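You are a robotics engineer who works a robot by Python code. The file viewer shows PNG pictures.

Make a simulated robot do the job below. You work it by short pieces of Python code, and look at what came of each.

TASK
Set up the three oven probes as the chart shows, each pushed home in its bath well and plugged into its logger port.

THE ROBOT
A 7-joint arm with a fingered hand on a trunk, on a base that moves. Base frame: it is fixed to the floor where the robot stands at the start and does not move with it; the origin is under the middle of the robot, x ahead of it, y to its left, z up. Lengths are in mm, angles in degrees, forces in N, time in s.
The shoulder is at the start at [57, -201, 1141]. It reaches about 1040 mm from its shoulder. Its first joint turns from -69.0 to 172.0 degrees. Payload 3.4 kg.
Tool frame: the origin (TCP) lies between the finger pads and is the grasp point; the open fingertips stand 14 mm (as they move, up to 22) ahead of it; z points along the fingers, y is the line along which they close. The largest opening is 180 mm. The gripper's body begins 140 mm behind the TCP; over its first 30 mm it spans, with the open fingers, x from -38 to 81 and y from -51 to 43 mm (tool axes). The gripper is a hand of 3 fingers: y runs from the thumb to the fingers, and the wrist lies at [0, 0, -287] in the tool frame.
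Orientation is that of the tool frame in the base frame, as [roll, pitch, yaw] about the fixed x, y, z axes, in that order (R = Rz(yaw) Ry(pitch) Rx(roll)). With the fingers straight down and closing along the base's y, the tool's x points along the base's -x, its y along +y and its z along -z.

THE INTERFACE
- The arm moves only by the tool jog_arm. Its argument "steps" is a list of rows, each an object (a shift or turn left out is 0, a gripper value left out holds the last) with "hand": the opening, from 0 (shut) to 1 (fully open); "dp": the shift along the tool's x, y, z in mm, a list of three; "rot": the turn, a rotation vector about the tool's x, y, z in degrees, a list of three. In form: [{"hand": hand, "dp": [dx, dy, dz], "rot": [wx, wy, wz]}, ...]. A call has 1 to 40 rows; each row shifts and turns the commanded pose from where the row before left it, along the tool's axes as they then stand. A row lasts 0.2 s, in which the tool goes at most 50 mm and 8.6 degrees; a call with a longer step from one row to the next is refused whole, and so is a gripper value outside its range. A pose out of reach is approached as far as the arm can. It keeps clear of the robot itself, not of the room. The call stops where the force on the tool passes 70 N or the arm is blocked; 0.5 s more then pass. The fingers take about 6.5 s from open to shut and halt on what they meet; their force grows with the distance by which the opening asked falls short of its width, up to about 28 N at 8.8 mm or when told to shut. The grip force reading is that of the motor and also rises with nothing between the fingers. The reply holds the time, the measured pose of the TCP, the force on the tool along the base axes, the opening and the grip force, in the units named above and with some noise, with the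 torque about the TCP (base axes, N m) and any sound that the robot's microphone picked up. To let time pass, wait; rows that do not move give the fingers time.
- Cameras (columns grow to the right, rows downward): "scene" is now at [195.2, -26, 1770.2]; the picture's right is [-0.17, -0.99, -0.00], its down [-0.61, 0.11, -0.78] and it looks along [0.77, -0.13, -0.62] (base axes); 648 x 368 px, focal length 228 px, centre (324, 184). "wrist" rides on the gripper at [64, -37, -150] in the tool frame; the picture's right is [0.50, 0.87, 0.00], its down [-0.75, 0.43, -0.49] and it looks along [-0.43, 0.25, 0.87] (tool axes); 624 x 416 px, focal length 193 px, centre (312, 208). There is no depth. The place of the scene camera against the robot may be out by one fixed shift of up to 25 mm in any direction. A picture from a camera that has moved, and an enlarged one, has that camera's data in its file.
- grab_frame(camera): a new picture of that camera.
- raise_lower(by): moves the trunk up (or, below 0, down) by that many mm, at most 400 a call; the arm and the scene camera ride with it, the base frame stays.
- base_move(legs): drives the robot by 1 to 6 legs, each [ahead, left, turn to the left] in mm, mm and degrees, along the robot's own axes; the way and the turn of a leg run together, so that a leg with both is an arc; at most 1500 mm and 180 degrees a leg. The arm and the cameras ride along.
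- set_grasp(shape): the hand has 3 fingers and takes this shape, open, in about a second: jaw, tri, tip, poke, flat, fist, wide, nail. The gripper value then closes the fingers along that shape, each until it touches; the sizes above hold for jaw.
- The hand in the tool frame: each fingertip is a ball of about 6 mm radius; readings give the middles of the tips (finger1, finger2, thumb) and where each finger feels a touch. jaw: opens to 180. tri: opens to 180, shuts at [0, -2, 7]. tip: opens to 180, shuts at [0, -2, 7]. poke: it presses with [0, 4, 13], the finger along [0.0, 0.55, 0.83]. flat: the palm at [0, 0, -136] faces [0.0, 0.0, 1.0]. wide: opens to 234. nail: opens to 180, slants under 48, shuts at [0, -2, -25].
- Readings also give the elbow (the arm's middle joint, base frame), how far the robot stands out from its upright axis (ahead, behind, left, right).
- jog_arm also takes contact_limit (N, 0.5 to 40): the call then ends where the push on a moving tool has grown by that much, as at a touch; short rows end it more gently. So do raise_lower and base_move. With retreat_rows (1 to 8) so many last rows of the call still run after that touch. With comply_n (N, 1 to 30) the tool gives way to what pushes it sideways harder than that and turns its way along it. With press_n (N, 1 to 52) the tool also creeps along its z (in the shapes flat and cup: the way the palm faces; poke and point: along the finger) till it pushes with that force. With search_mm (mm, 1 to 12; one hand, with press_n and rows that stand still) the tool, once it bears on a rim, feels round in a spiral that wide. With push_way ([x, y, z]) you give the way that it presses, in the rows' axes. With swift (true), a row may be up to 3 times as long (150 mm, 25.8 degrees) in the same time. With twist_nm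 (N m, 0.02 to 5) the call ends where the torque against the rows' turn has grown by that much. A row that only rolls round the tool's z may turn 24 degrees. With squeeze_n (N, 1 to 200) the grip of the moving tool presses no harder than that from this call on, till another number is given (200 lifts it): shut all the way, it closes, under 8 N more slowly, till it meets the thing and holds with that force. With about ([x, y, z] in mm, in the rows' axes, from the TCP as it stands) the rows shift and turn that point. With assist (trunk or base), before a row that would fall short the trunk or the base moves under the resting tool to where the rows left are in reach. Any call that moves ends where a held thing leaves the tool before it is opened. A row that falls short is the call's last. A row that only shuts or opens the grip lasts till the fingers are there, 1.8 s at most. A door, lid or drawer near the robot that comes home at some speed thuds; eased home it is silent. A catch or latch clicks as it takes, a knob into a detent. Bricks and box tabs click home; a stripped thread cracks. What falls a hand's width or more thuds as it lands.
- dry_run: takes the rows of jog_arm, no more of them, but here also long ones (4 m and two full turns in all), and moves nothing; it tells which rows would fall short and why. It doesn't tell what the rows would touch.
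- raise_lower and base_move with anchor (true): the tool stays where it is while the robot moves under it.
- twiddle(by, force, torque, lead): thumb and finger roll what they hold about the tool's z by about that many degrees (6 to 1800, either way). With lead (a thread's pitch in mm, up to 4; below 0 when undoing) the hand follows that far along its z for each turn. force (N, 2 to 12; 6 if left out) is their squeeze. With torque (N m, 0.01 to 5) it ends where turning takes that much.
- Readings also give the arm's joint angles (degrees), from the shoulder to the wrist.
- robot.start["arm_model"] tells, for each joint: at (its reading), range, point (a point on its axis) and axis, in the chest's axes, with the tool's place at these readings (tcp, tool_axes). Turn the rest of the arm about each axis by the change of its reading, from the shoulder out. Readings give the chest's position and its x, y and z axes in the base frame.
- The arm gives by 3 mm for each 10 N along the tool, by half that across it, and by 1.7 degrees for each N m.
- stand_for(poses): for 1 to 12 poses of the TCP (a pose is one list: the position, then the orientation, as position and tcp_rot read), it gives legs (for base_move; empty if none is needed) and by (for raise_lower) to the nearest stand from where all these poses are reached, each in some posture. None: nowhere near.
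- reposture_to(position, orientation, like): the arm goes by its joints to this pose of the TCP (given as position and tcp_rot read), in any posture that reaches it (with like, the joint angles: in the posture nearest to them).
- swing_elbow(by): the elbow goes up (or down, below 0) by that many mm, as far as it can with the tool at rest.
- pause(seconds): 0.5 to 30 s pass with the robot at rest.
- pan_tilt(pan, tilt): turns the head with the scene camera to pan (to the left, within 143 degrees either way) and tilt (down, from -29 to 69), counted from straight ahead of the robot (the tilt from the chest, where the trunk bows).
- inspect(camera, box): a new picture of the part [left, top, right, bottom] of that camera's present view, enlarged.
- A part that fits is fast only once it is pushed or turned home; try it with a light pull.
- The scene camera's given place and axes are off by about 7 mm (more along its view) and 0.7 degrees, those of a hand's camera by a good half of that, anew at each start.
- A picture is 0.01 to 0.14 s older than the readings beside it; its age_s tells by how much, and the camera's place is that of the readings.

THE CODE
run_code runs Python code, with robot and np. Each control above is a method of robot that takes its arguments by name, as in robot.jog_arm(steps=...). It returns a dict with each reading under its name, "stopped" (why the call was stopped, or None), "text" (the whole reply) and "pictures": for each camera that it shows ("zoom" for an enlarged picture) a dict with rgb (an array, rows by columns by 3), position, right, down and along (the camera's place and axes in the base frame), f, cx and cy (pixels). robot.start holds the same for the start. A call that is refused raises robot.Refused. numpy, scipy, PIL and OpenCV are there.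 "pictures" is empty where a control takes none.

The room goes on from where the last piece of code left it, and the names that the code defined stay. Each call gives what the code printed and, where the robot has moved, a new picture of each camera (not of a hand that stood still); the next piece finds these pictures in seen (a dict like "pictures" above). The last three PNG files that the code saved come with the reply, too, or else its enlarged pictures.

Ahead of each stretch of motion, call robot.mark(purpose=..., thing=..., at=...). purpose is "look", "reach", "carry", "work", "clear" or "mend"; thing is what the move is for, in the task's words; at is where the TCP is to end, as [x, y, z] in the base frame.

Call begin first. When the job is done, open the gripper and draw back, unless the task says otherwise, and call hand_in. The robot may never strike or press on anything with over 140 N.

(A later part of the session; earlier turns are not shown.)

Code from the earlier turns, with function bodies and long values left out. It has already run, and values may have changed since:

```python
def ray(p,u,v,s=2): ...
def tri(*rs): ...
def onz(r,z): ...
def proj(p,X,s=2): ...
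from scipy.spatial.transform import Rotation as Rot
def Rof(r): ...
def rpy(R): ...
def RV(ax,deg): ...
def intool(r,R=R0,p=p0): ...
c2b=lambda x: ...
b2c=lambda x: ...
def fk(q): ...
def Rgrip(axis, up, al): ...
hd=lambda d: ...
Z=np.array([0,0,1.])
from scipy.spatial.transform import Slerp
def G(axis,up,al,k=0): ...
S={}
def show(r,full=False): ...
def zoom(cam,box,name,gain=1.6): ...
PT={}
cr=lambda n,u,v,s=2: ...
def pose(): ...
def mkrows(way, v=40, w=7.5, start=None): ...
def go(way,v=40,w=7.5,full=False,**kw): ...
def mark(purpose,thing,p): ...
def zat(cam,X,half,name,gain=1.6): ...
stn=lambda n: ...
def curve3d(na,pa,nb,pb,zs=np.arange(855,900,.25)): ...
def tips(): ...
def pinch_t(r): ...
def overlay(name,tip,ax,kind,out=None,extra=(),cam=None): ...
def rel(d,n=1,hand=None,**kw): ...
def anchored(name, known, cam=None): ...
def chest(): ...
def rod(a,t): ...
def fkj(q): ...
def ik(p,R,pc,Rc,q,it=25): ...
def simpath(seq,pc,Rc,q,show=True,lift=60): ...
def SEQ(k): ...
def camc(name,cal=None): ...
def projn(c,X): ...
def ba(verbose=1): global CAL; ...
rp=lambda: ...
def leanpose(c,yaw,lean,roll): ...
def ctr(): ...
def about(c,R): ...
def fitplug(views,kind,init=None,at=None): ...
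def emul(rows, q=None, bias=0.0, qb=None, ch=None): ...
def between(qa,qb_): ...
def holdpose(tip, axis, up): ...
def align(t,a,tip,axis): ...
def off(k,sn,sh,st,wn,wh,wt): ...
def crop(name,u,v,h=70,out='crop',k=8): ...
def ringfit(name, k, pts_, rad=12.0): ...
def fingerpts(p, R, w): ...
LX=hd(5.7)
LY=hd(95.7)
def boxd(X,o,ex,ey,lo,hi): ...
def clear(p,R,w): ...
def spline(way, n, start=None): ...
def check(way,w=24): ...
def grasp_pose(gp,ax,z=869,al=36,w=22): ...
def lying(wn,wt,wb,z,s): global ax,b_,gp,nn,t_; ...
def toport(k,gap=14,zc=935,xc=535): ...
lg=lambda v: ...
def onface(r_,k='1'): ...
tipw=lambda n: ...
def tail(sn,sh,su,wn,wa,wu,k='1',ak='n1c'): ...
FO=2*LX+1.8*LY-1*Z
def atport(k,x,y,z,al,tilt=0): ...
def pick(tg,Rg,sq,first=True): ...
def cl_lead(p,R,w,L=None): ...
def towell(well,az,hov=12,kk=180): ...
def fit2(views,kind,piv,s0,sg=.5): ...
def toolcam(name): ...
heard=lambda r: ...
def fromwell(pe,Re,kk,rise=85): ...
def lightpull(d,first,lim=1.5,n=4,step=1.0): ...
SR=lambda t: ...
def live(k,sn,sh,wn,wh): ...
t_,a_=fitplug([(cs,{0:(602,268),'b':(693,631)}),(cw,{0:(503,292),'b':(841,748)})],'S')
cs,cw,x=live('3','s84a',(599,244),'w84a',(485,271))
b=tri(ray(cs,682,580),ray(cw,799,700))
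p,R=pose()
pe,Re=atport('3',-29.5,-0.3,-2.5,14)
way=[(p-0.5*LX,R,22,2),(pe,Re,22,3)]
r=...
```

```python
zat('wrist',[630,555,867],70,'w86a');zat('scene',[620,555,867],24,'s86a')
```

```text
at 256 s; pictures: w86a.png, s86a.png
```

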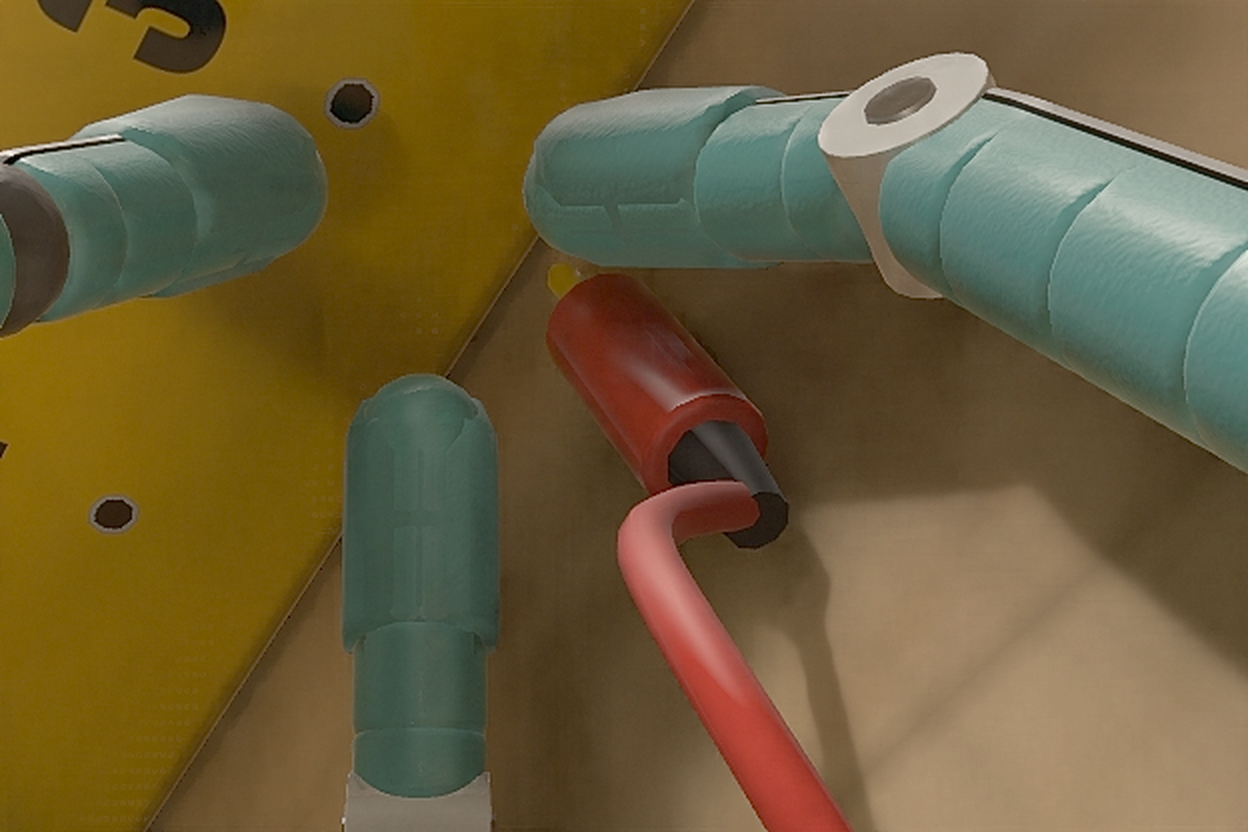

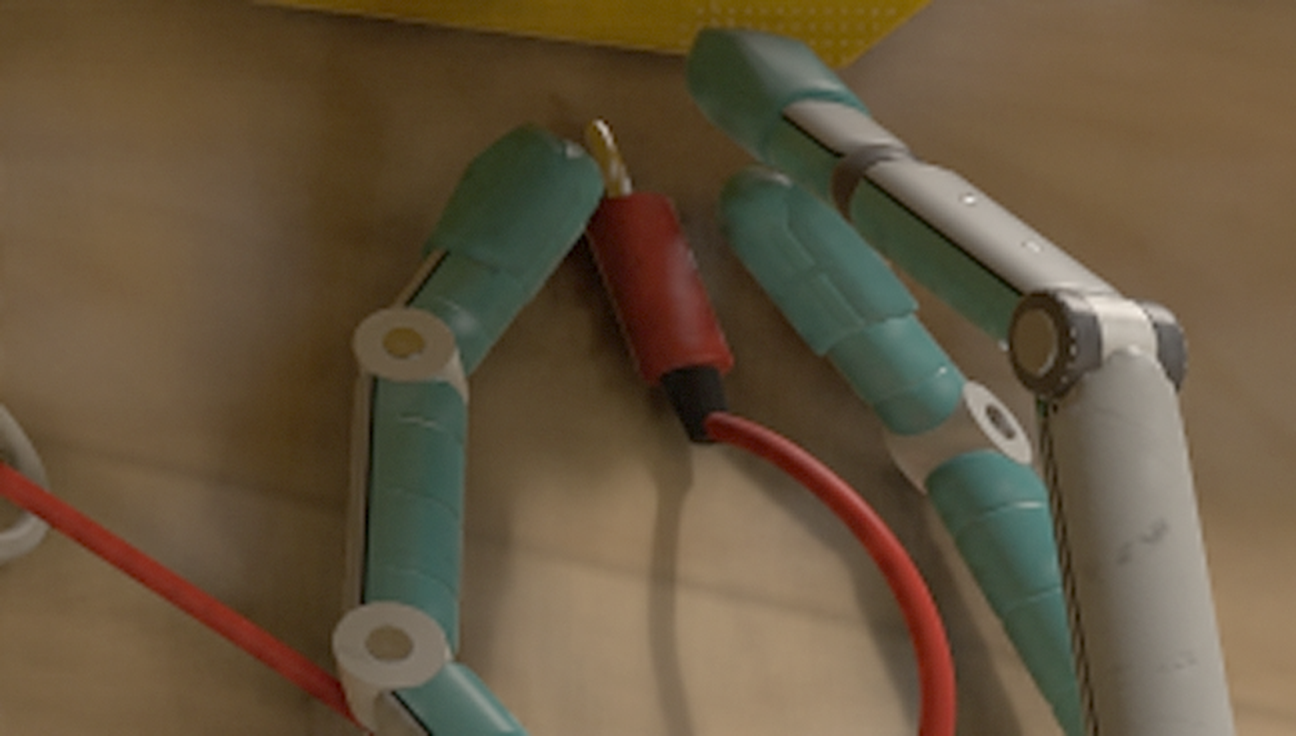

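```python
print(tri(cr('s86a',594,120),cr('w86a',554,268)),tri(cr('s86a',710,427),cr('w86a',755,517)))
lying('w86a',(554,268),(755,517),866.8,33.5)
tt=tri(cr('s86a',594,120),cr('w86a',554,268))[0];bb=tri(cr('s86a',710,427),cr('w86a',755,517))[0]
ax=tt-bb;ax[2]=0;ax/=np.linalg.norm(ax);nn=np.cross(ax,Z);gp=bb+16.5*ax;print(gp,np.degrees(np.arctan2(ax[1],ax[0])))
tg,Rg=grasp_pose(gp,ax,868,33,20)
p,R=pose();sl=Slerp([0,1],Rot.from_matrix([R,Rg]))
way=[((p+tg)/2+5*Z,sl(.65).as_matrix(),20,2),(tg+2*Z,Rg,20,2)]
check(way)
mark('mend','red plug (pick up again)',tg)
r=go(way+[way[-1][:3]]);print(rp())
zat('wrist',gp,70,'w87a');zat('scene',gp,20,'s87a')
```

```text
(array([659.4, 558.6, 865.7]), [0.8, 0.8]) (array([612. , 547.1, 865. ]), [1.5, 1.5])
tip [656.3 557.5 866.8] boot [607.9 545.6 866.8] len 49.8 heading 13.9
[[ 17.6  13.1 877.3]
 [ 21.9 -16.3 878.5]
 [ 27.8  -0.5 902.7]]
[628. 551. 865.] 13.628328599605725
4 rows {'chart': 377.9, 'bath': 174.3, 'logger': 17.5, 'top': 1.2} (array([-47.,  38.,  70., 106., -94.,  47., -26.]), 131, array([ 40., 494., 963.]), np.float64(0.0)) every row is in reach
t 256.9 stop None | pos(c) [627.  550.4 880.7] F(c) [-0.  -0.7  0.1] w 19.8 gf 0.0 q [-47.  38.  70. 106. -94.  47. -26.]
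[[  0.4  13.8 870.4]
 [  1.2 -13.7 870.3]
 [ 13.6   0.6 890.1]]
at 257 s; pictures: scene, wrist, w87a.png, s87a.png
```

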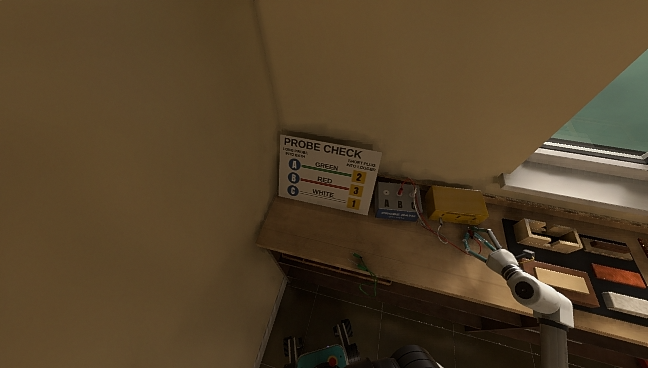

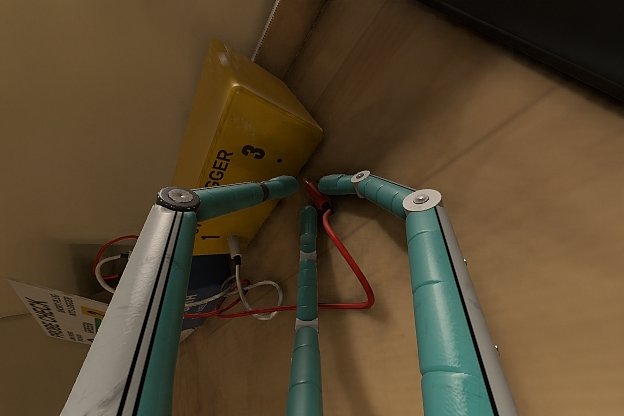

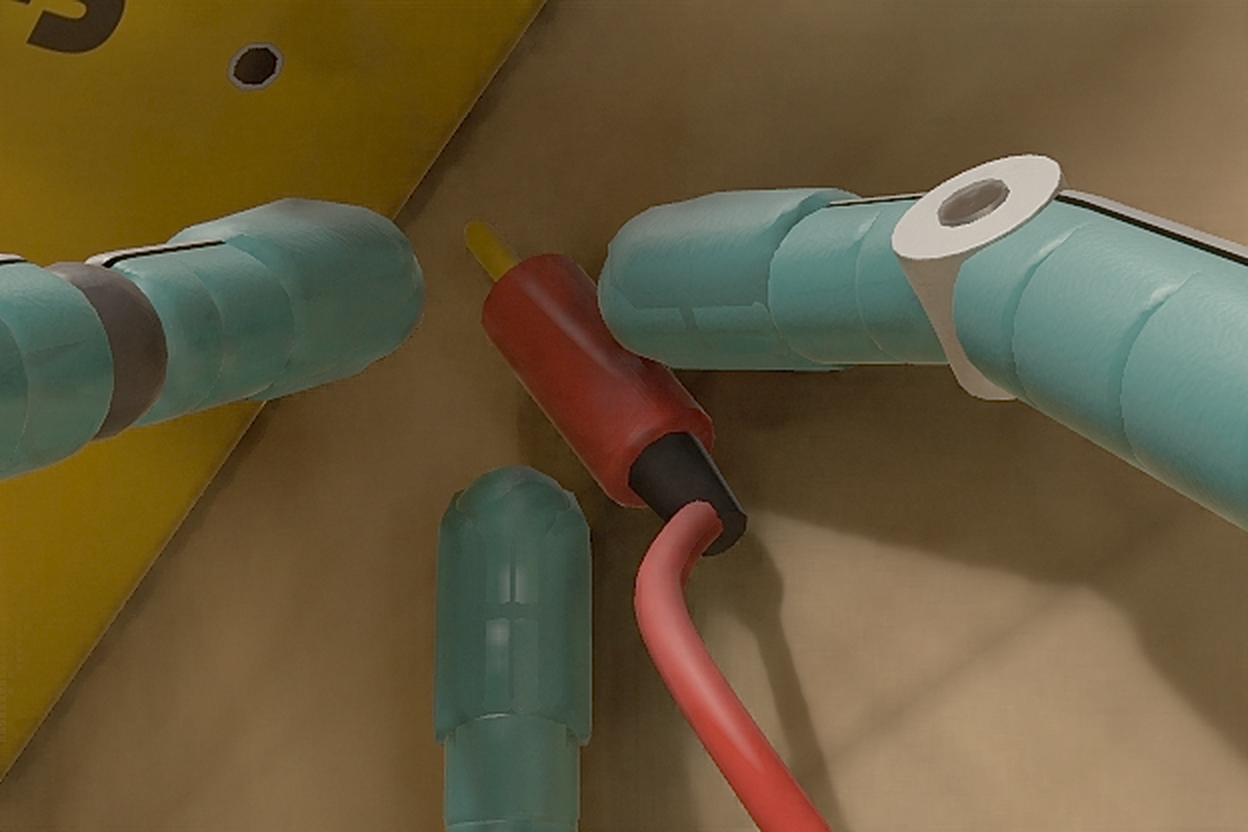

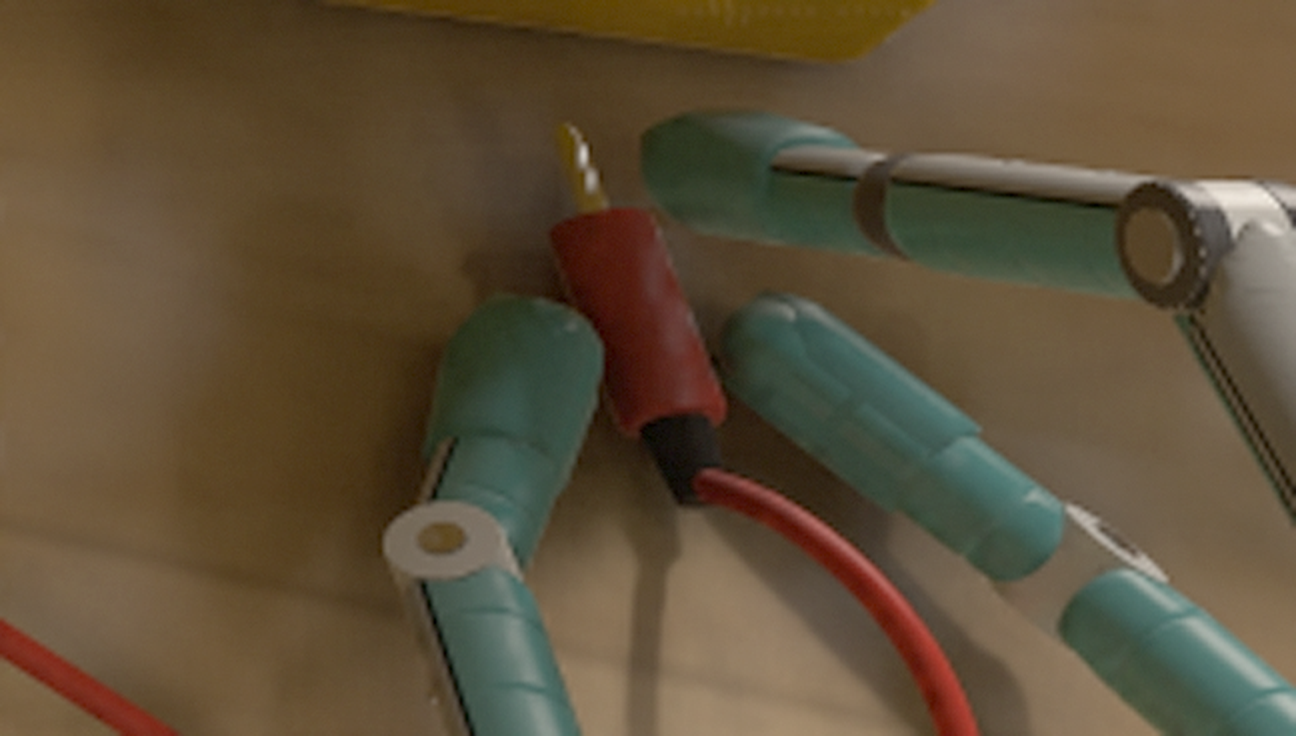

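```python
gp=gp-2.5*ax
tg,Rg=grasp_pose(gp,ax,868,33,20)
r=go([(tg+0.5*Z,Rg,20,1),(tg-4*Z,Rg,20),(tg-9*Z,Rg,20),(tg-12*Z,Rg,0),(tg-12*Z,Rg,0)],squeeze_n=1.5);print(rp(),S['touch'])
mark('carry','red plug to logger port 3',pose()[0]+27*Z)
r=rel([0,0,33],4)
print(S['fingertips'],S['touch'])
zat('wrist',PT['3']-25*LX,55,'w88a');zat('scene',PT['3']-20*LX,20,'s88a')
```

```text
t 258.5 stop None | pos(c) [623.9 549.7 872. ] F(c) [-1.8  0.3  7.5] w 8.6 gf 1.4 q [-47.  36.  69. 106. -94.  46. -27.]
[[  3.   11.3 866.5]
 [  2.8 -10.4 867.7]
 [  9.7  -0.2 876.6]] [[12.7, 7.0, 7.8], [-13.5, 6.9, 6.7], [0.4, -6.0, 10.3]]
t 259.9 stop None | pos(c) [626.8 550.7 899.6] F(c) [-0.6 -0.5 -0.5] w 7.5 gf 1.7 q [-48.  38.  73. 108. -94.  49. -24.]
[[10.6, 3.6, 7.2], [-11.3, 5.0, 7.6], [0.0, -7.2, 7.2]] [[6.5, 5.4, 7.7], [-5.4, 4.9, 7.7], None]
at 260 s; pictures: scene, wrist, w88a.png, s88a.png
```

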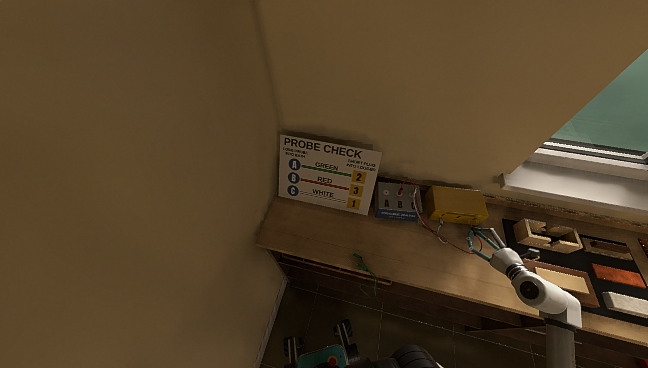

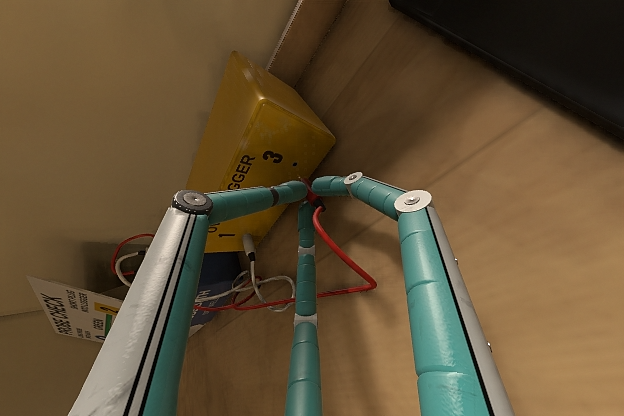

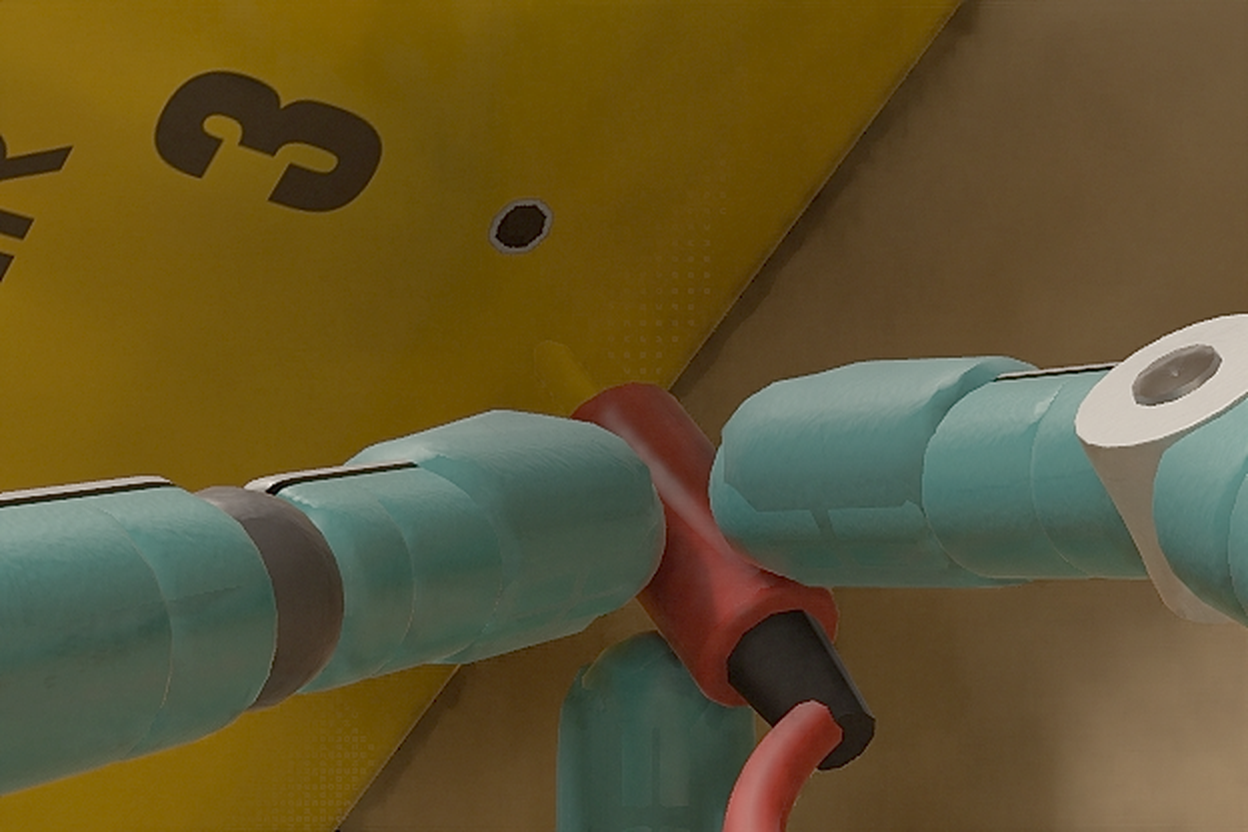

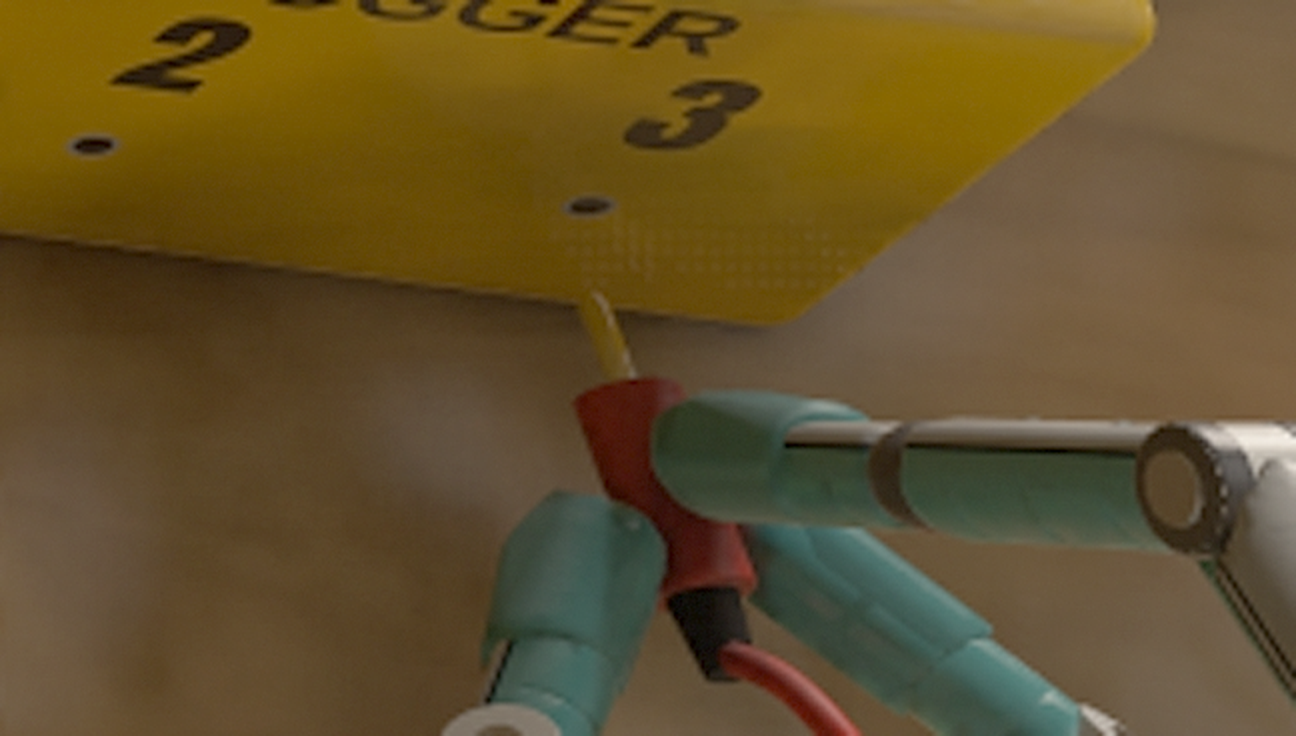

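```python
cs,cw,x=live('3','s88a',(589,205),'w88a',(520,226))
t_,a_=fitplug([(cs,{0:(587,293),'b':(726,667)}),(cw,{0:(541,344),'b':(843,742)})],'S')
print(lg(t_-x),lg(a_)*57.3)
pe,Re=align(t_,a_,x-2.5*LX,LX)
mark('carry','red plug to logger port 3',pe)
r=go([(pe,Re,None,3),(pe,Re,None,1)])
zat('wrist',PT['3']-20*LX,45,'w89a');zat('scene',PT['3']-15*LX,16,'s89a')
```

```text
port live [ 2.7  1.2 -2.4] [0.4, 0.4]
tip [661.6 558.4 889.6] axis [0.978, 0.209, 0.021] | tool: tip [  0.7 -11.1  35.3] alpha 34.3 side 1.6 s 34.2 at [-0.2  8.2  7. ] res 2.0
[-13.    3.2   1.4] [56.9  6.4  1.2]
t 261.1 stop None | pos(c) [635.6 550.7 899. ] F(c) [-1.  -0.   0.5] w 7.5 gf 1.7 q [ -46.   39.   73.  111. -106.   52.  -10.]
at 261 s; pictures: scene, wrist, w89a.png, s89a.png
```

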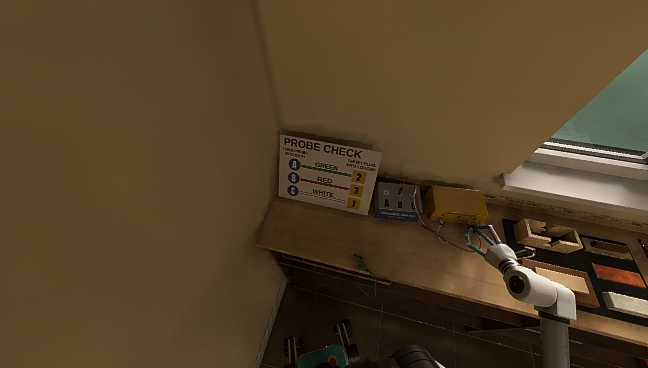

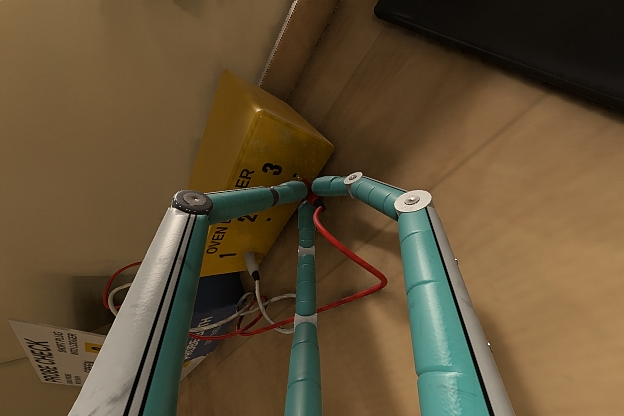

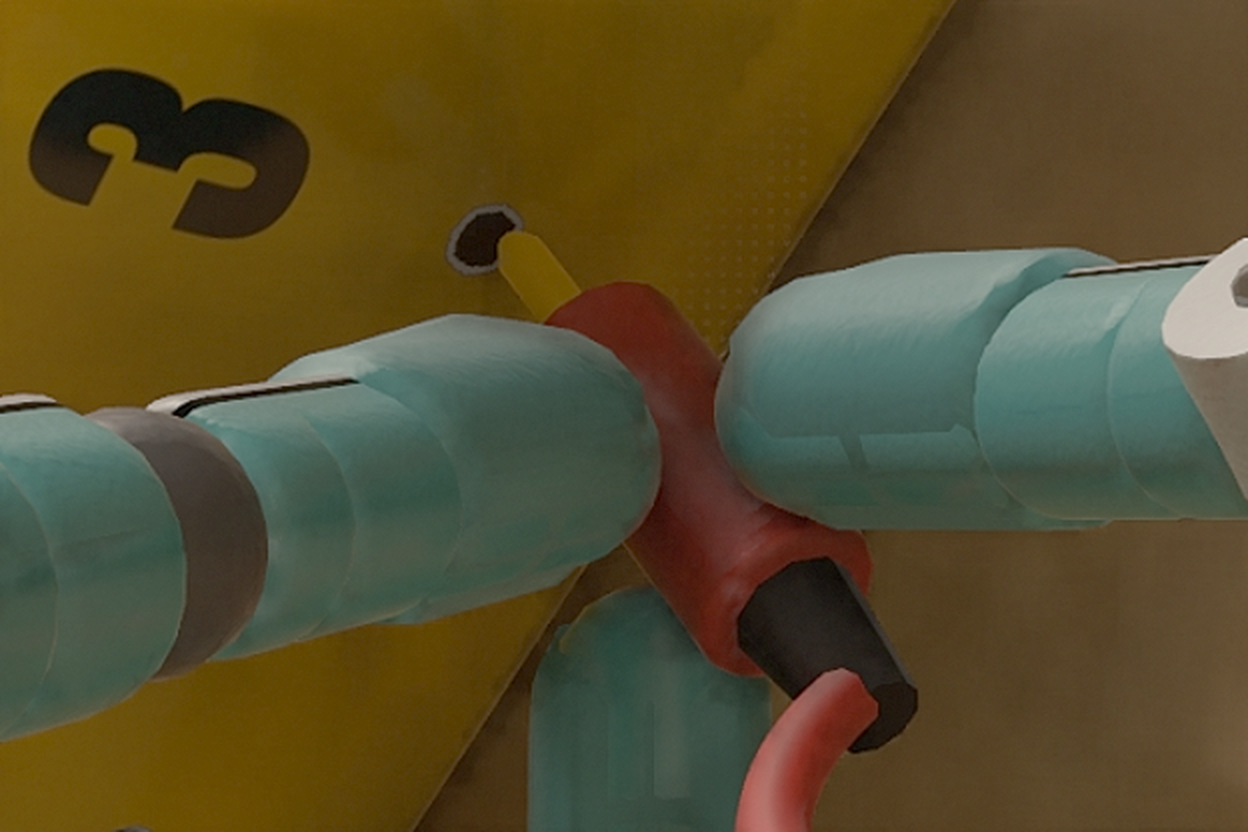

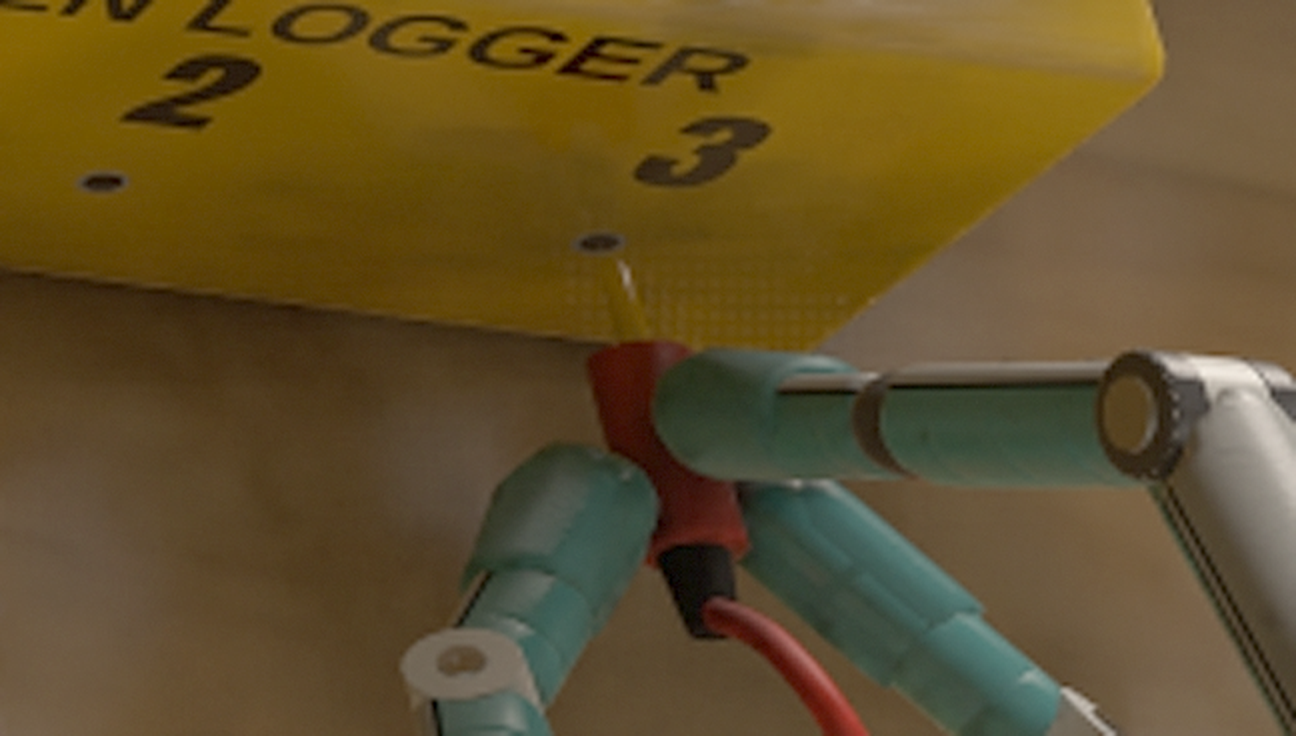

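```python
cs,cw,x=live('3','s89a',(599,243),'w89a',(485,240))
t_,a_=fitplug([(cs,{0:(614,258),'b':(712,623)}),(cw,{0:(506,236),'b':(880,718)})],'S')
d=lg(t_-x);print(d,lg(a_)*57.3)
p,R=pose();p1=p-d[1]*LY-d[2]*Z+0.5*LX
mark('work','red plug into logger port 3',p1+7*LX)
r=go([(p1,R,None,1),(p1,R,None,1)])
zat('wrist',PT['3']-20*LX,45,'w90a');zat('scene',PT['3']-15*LX,16,'s90a')
```

```text
port live [ 2.5  1.4 -1.6] [0.0, 0.0]
tip [672.9 554.9 889. ] axis [0.994, 0.112, 0.001] | tool: tip [  0.7 -12.9  36.7] alpha 34.3 side 1.1 s 35.9 at [0.  7.4 7. ] res 1.8
[-1.8 -1.5  0. ] [57.3  0.7  0. ]
t 261.7 stop None | pos(c) [635.9 552.6 897.9] F(c) [ 0.1  0.6 -0.7] w 7.5 gf 1.4 q [ -46.   39.   73.  111. -106.   52.  -10.]
at 262 s; pictures: scene, wrist, w90a.png, s90a.png
```

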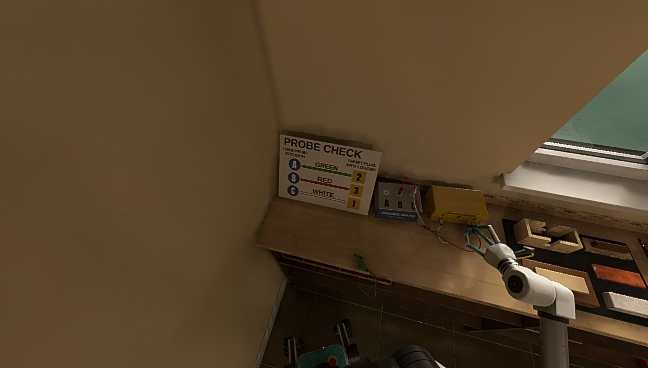

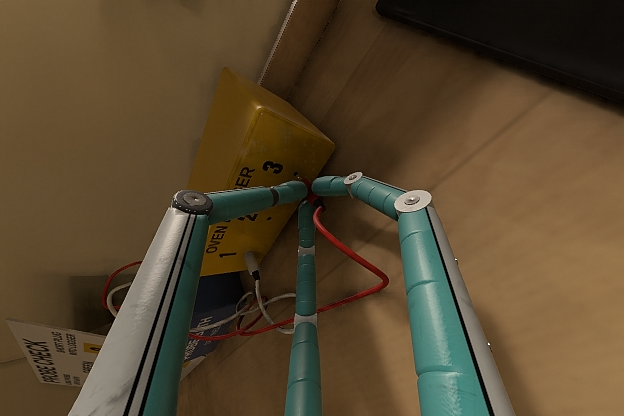

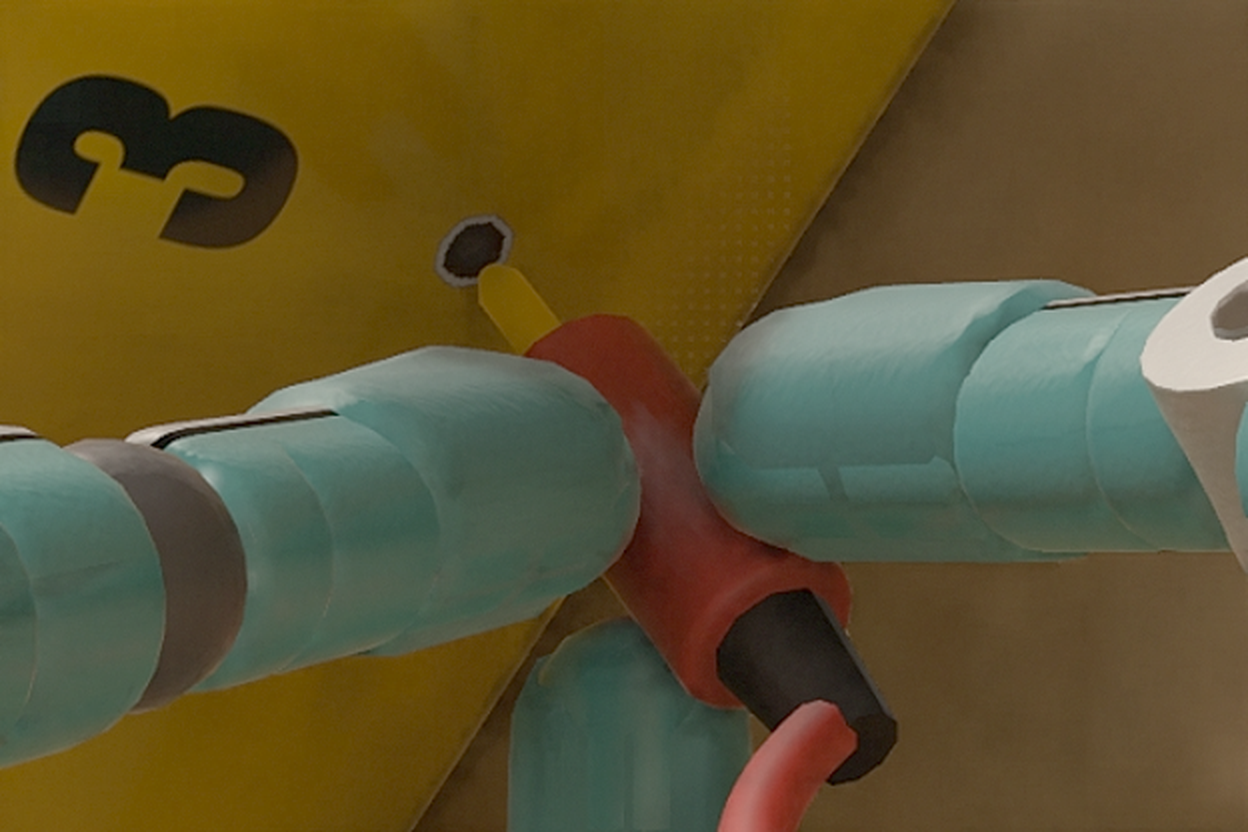

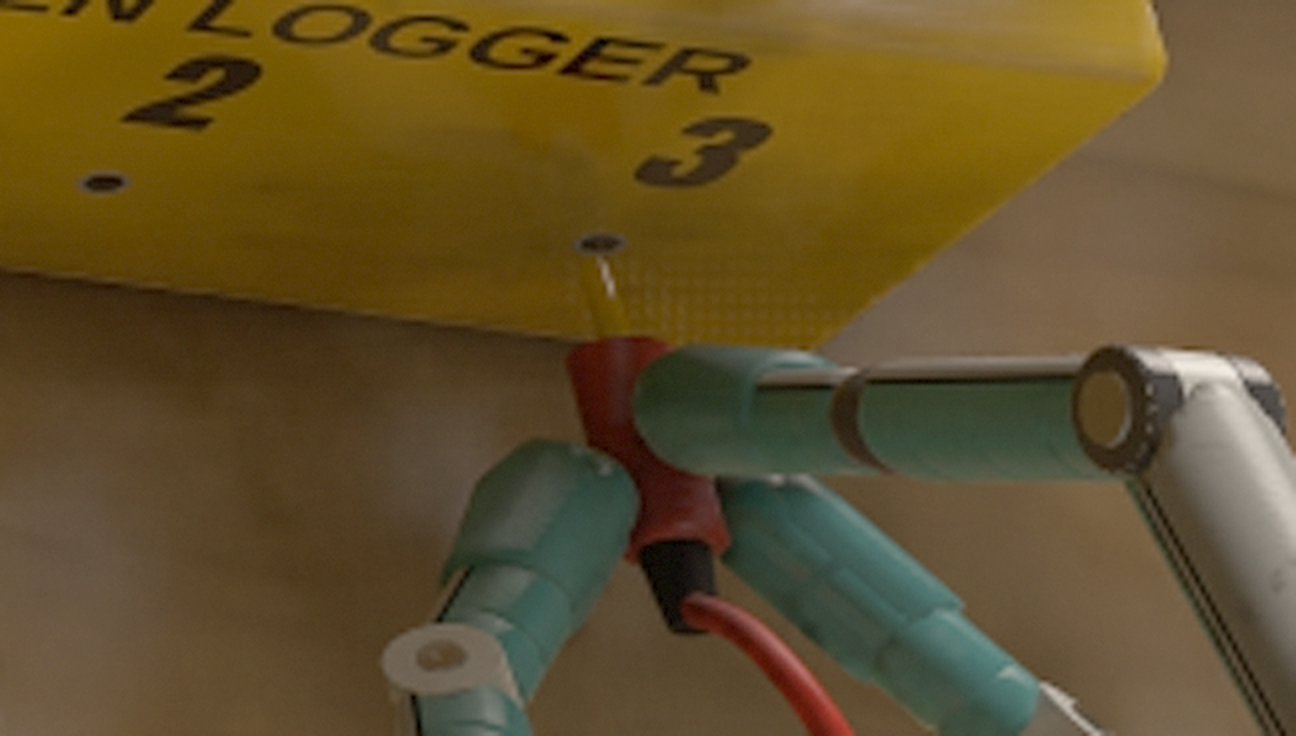

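```python
d=lg(off('3','s90a',(601,244),(595,254),'w90a',(474,251),(486,269)));print(d)
r=rel((5.0-d[0])*LX-d[1]*LY*.8-d[2]*Z,4,still=2)
print(S['fingertips'],S['touch'],heard(r),lg(b2c(r['mean force'])))
zat('wrist',PT['3']-20*LX,45,'w91a');zat('scene',PT['3']-15*LX,16,'s91a')
```

```text
offset [-1.1  0.4 -0.8] [0.0, 0.0]
[-1.1  0.5 -0.8]
t 263.1 stop stopped in row 6: the held thing left the tool; the commanded pose is now the measured one | pos(c) [641.  552.2 899.7] F(c) [-1.3  0.3 -0.8] w 7.8 gf 1.2 q [ -45.   40.   73.  110. -106.   52.  -10.]
[[10.6, 5.2, 6.6], [-11.3, 5.0, 7.6], [0.0, -7.2, 7.2]] [[5.8, 5.1, 8.7], [-6.3, 6.4, 7.9], None] [] [-2.  -0.2 -0.2]
at 265 s; pictures: scene, wrist, w91a.png, s91a.png
```

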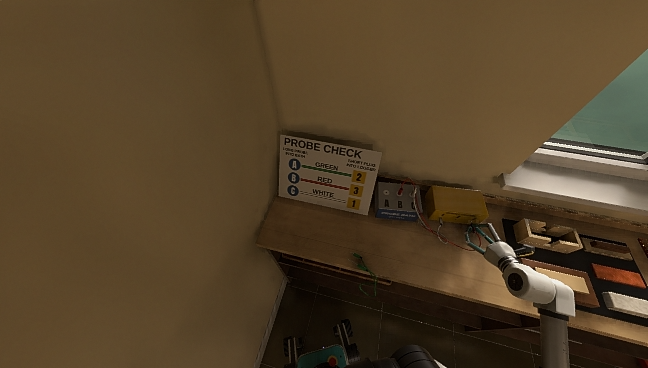

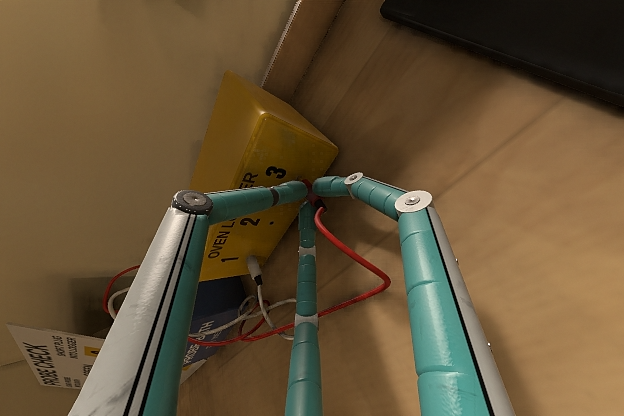

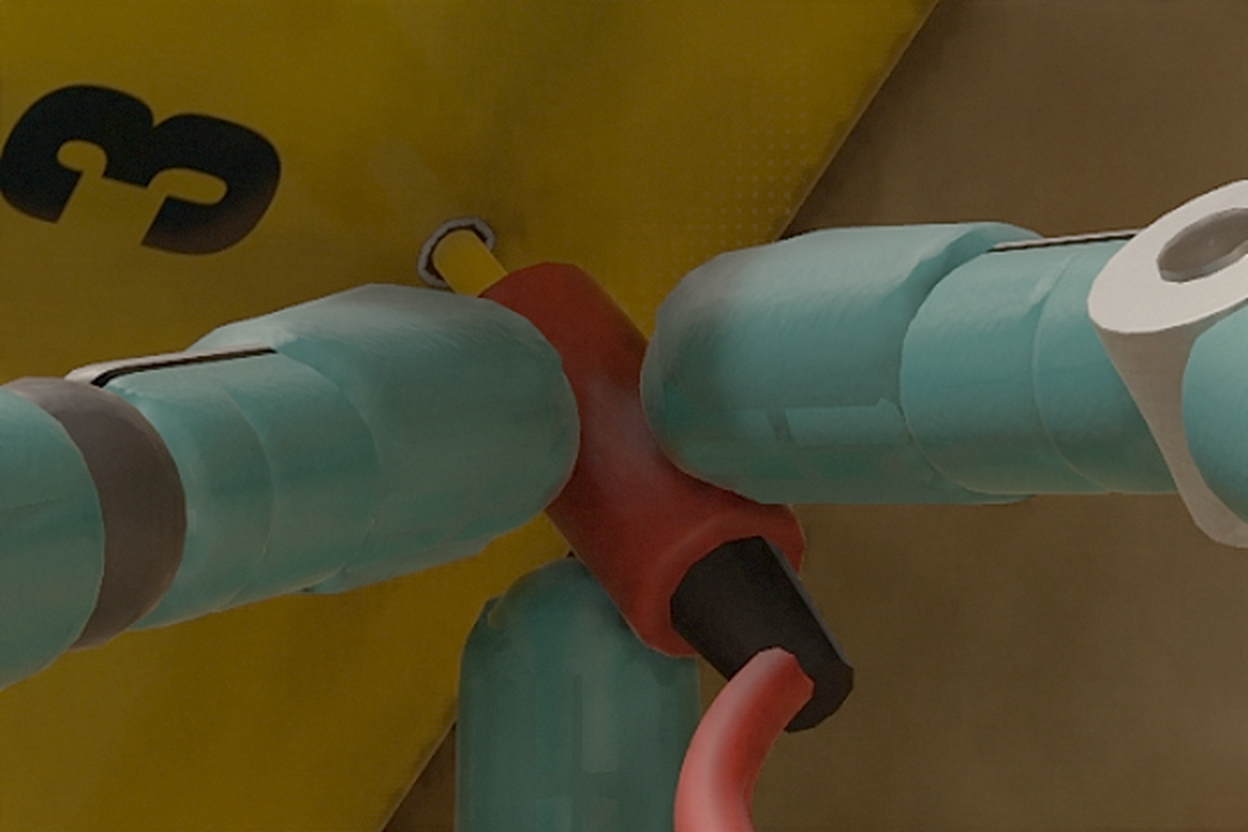

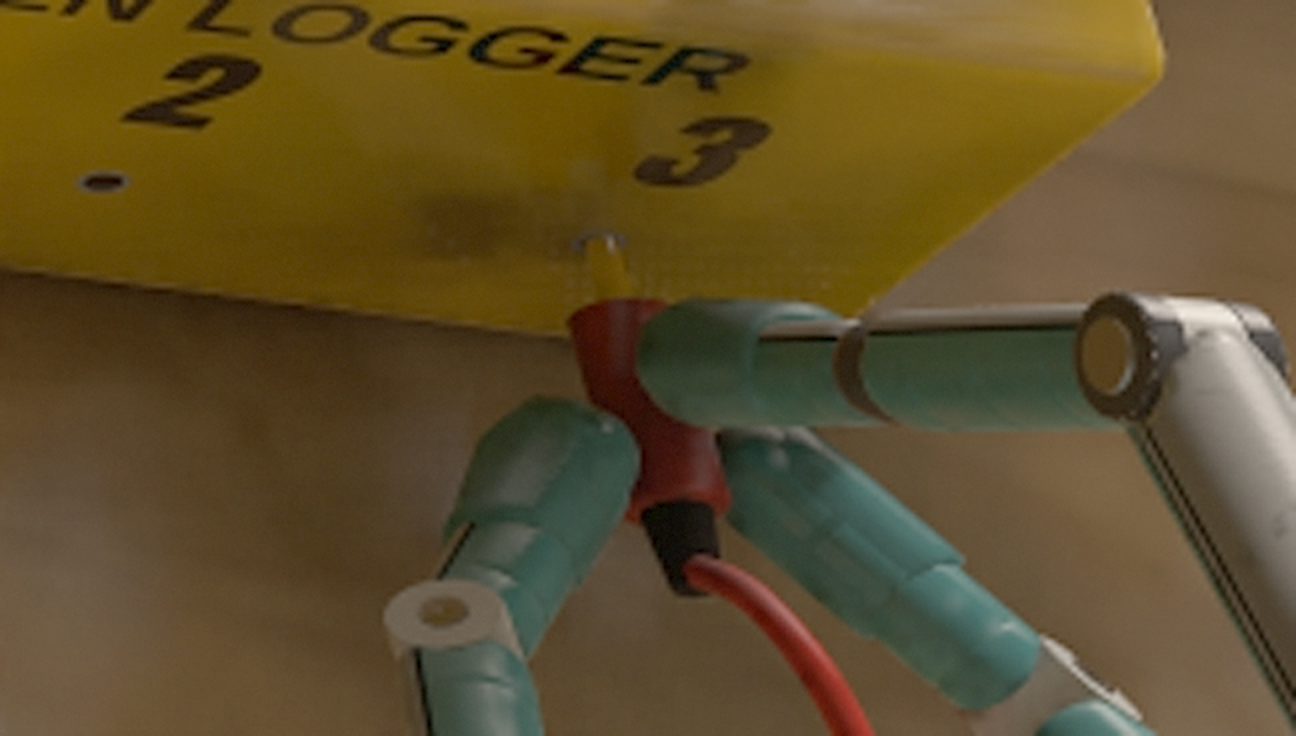

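```python
def pinch(): p,R=pose();return p+R@[0,5,7.2]
def pitchway(k,al,d,n):
    p,R=pose();c0=pinch();Re=G(LX,Z,al,0);sl=Slerp([0,1],Rot.from_matrix([R,Re]));d=d[0]*LX+d[1]*LY+d[2]*Z;way=[]
    for t in np.linspace(0,1,n+1)[1:]:
        Rt=sl(t).as_matrix();way.append((c0+d*(1-(1-t)**1.5)-Rt@[0,5,7.2],Rt,None))
    return way
print(lg(pinch()-PT['3']-FO))
way=pitchway('3',14,(1.5,0,-6),9);check(way,10)
mark('work','red plug into logger port 3',way[-1][0])
r=go(way+[way[-1]]*2)
print(S['fingertips'],S['touch'],heard(r),lg(pinch()-PT['3']-FO),r.get('mean force') and lg(b2c(r['mean force'])))
zat('wrist',PT['3']-20*LX,45,'w92a');zat('scene',PT['3']-15*LX,16,'s92a')
```

```text
[-30.2  -1.4   1.9]
9 rows {'chart': 371.2, 'bath': 172.6, 'logger': 11.7, 'top': 13.7} (array([-36.,  25.,  63., 110., -97.,  29., -35.]), 107, array([ 14., 561., 883.]), np.float64(0.0)) every row is in reach
t 269.3 stop None | pos(c) [639.8 549.9 891.6] F(c) [-2.   0.1 -0.2] w 7.8 gf 1.4 q [-36.  25.  63. 110. -97.  30. -34.]
[[10.9, 4.7, 6.3], [-11.3, 5.0, 7.6], [0.0, -7.2, 7.2]] [[5.3, 5.2, 7.3], [-5.6, 5.7, 8.7], None] [] [-29.   -3.6  -4.6] [-1.5 -0.4  0.5]
at 271 s; pictures: scene, wrist, w92a.png, s92a.png
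```

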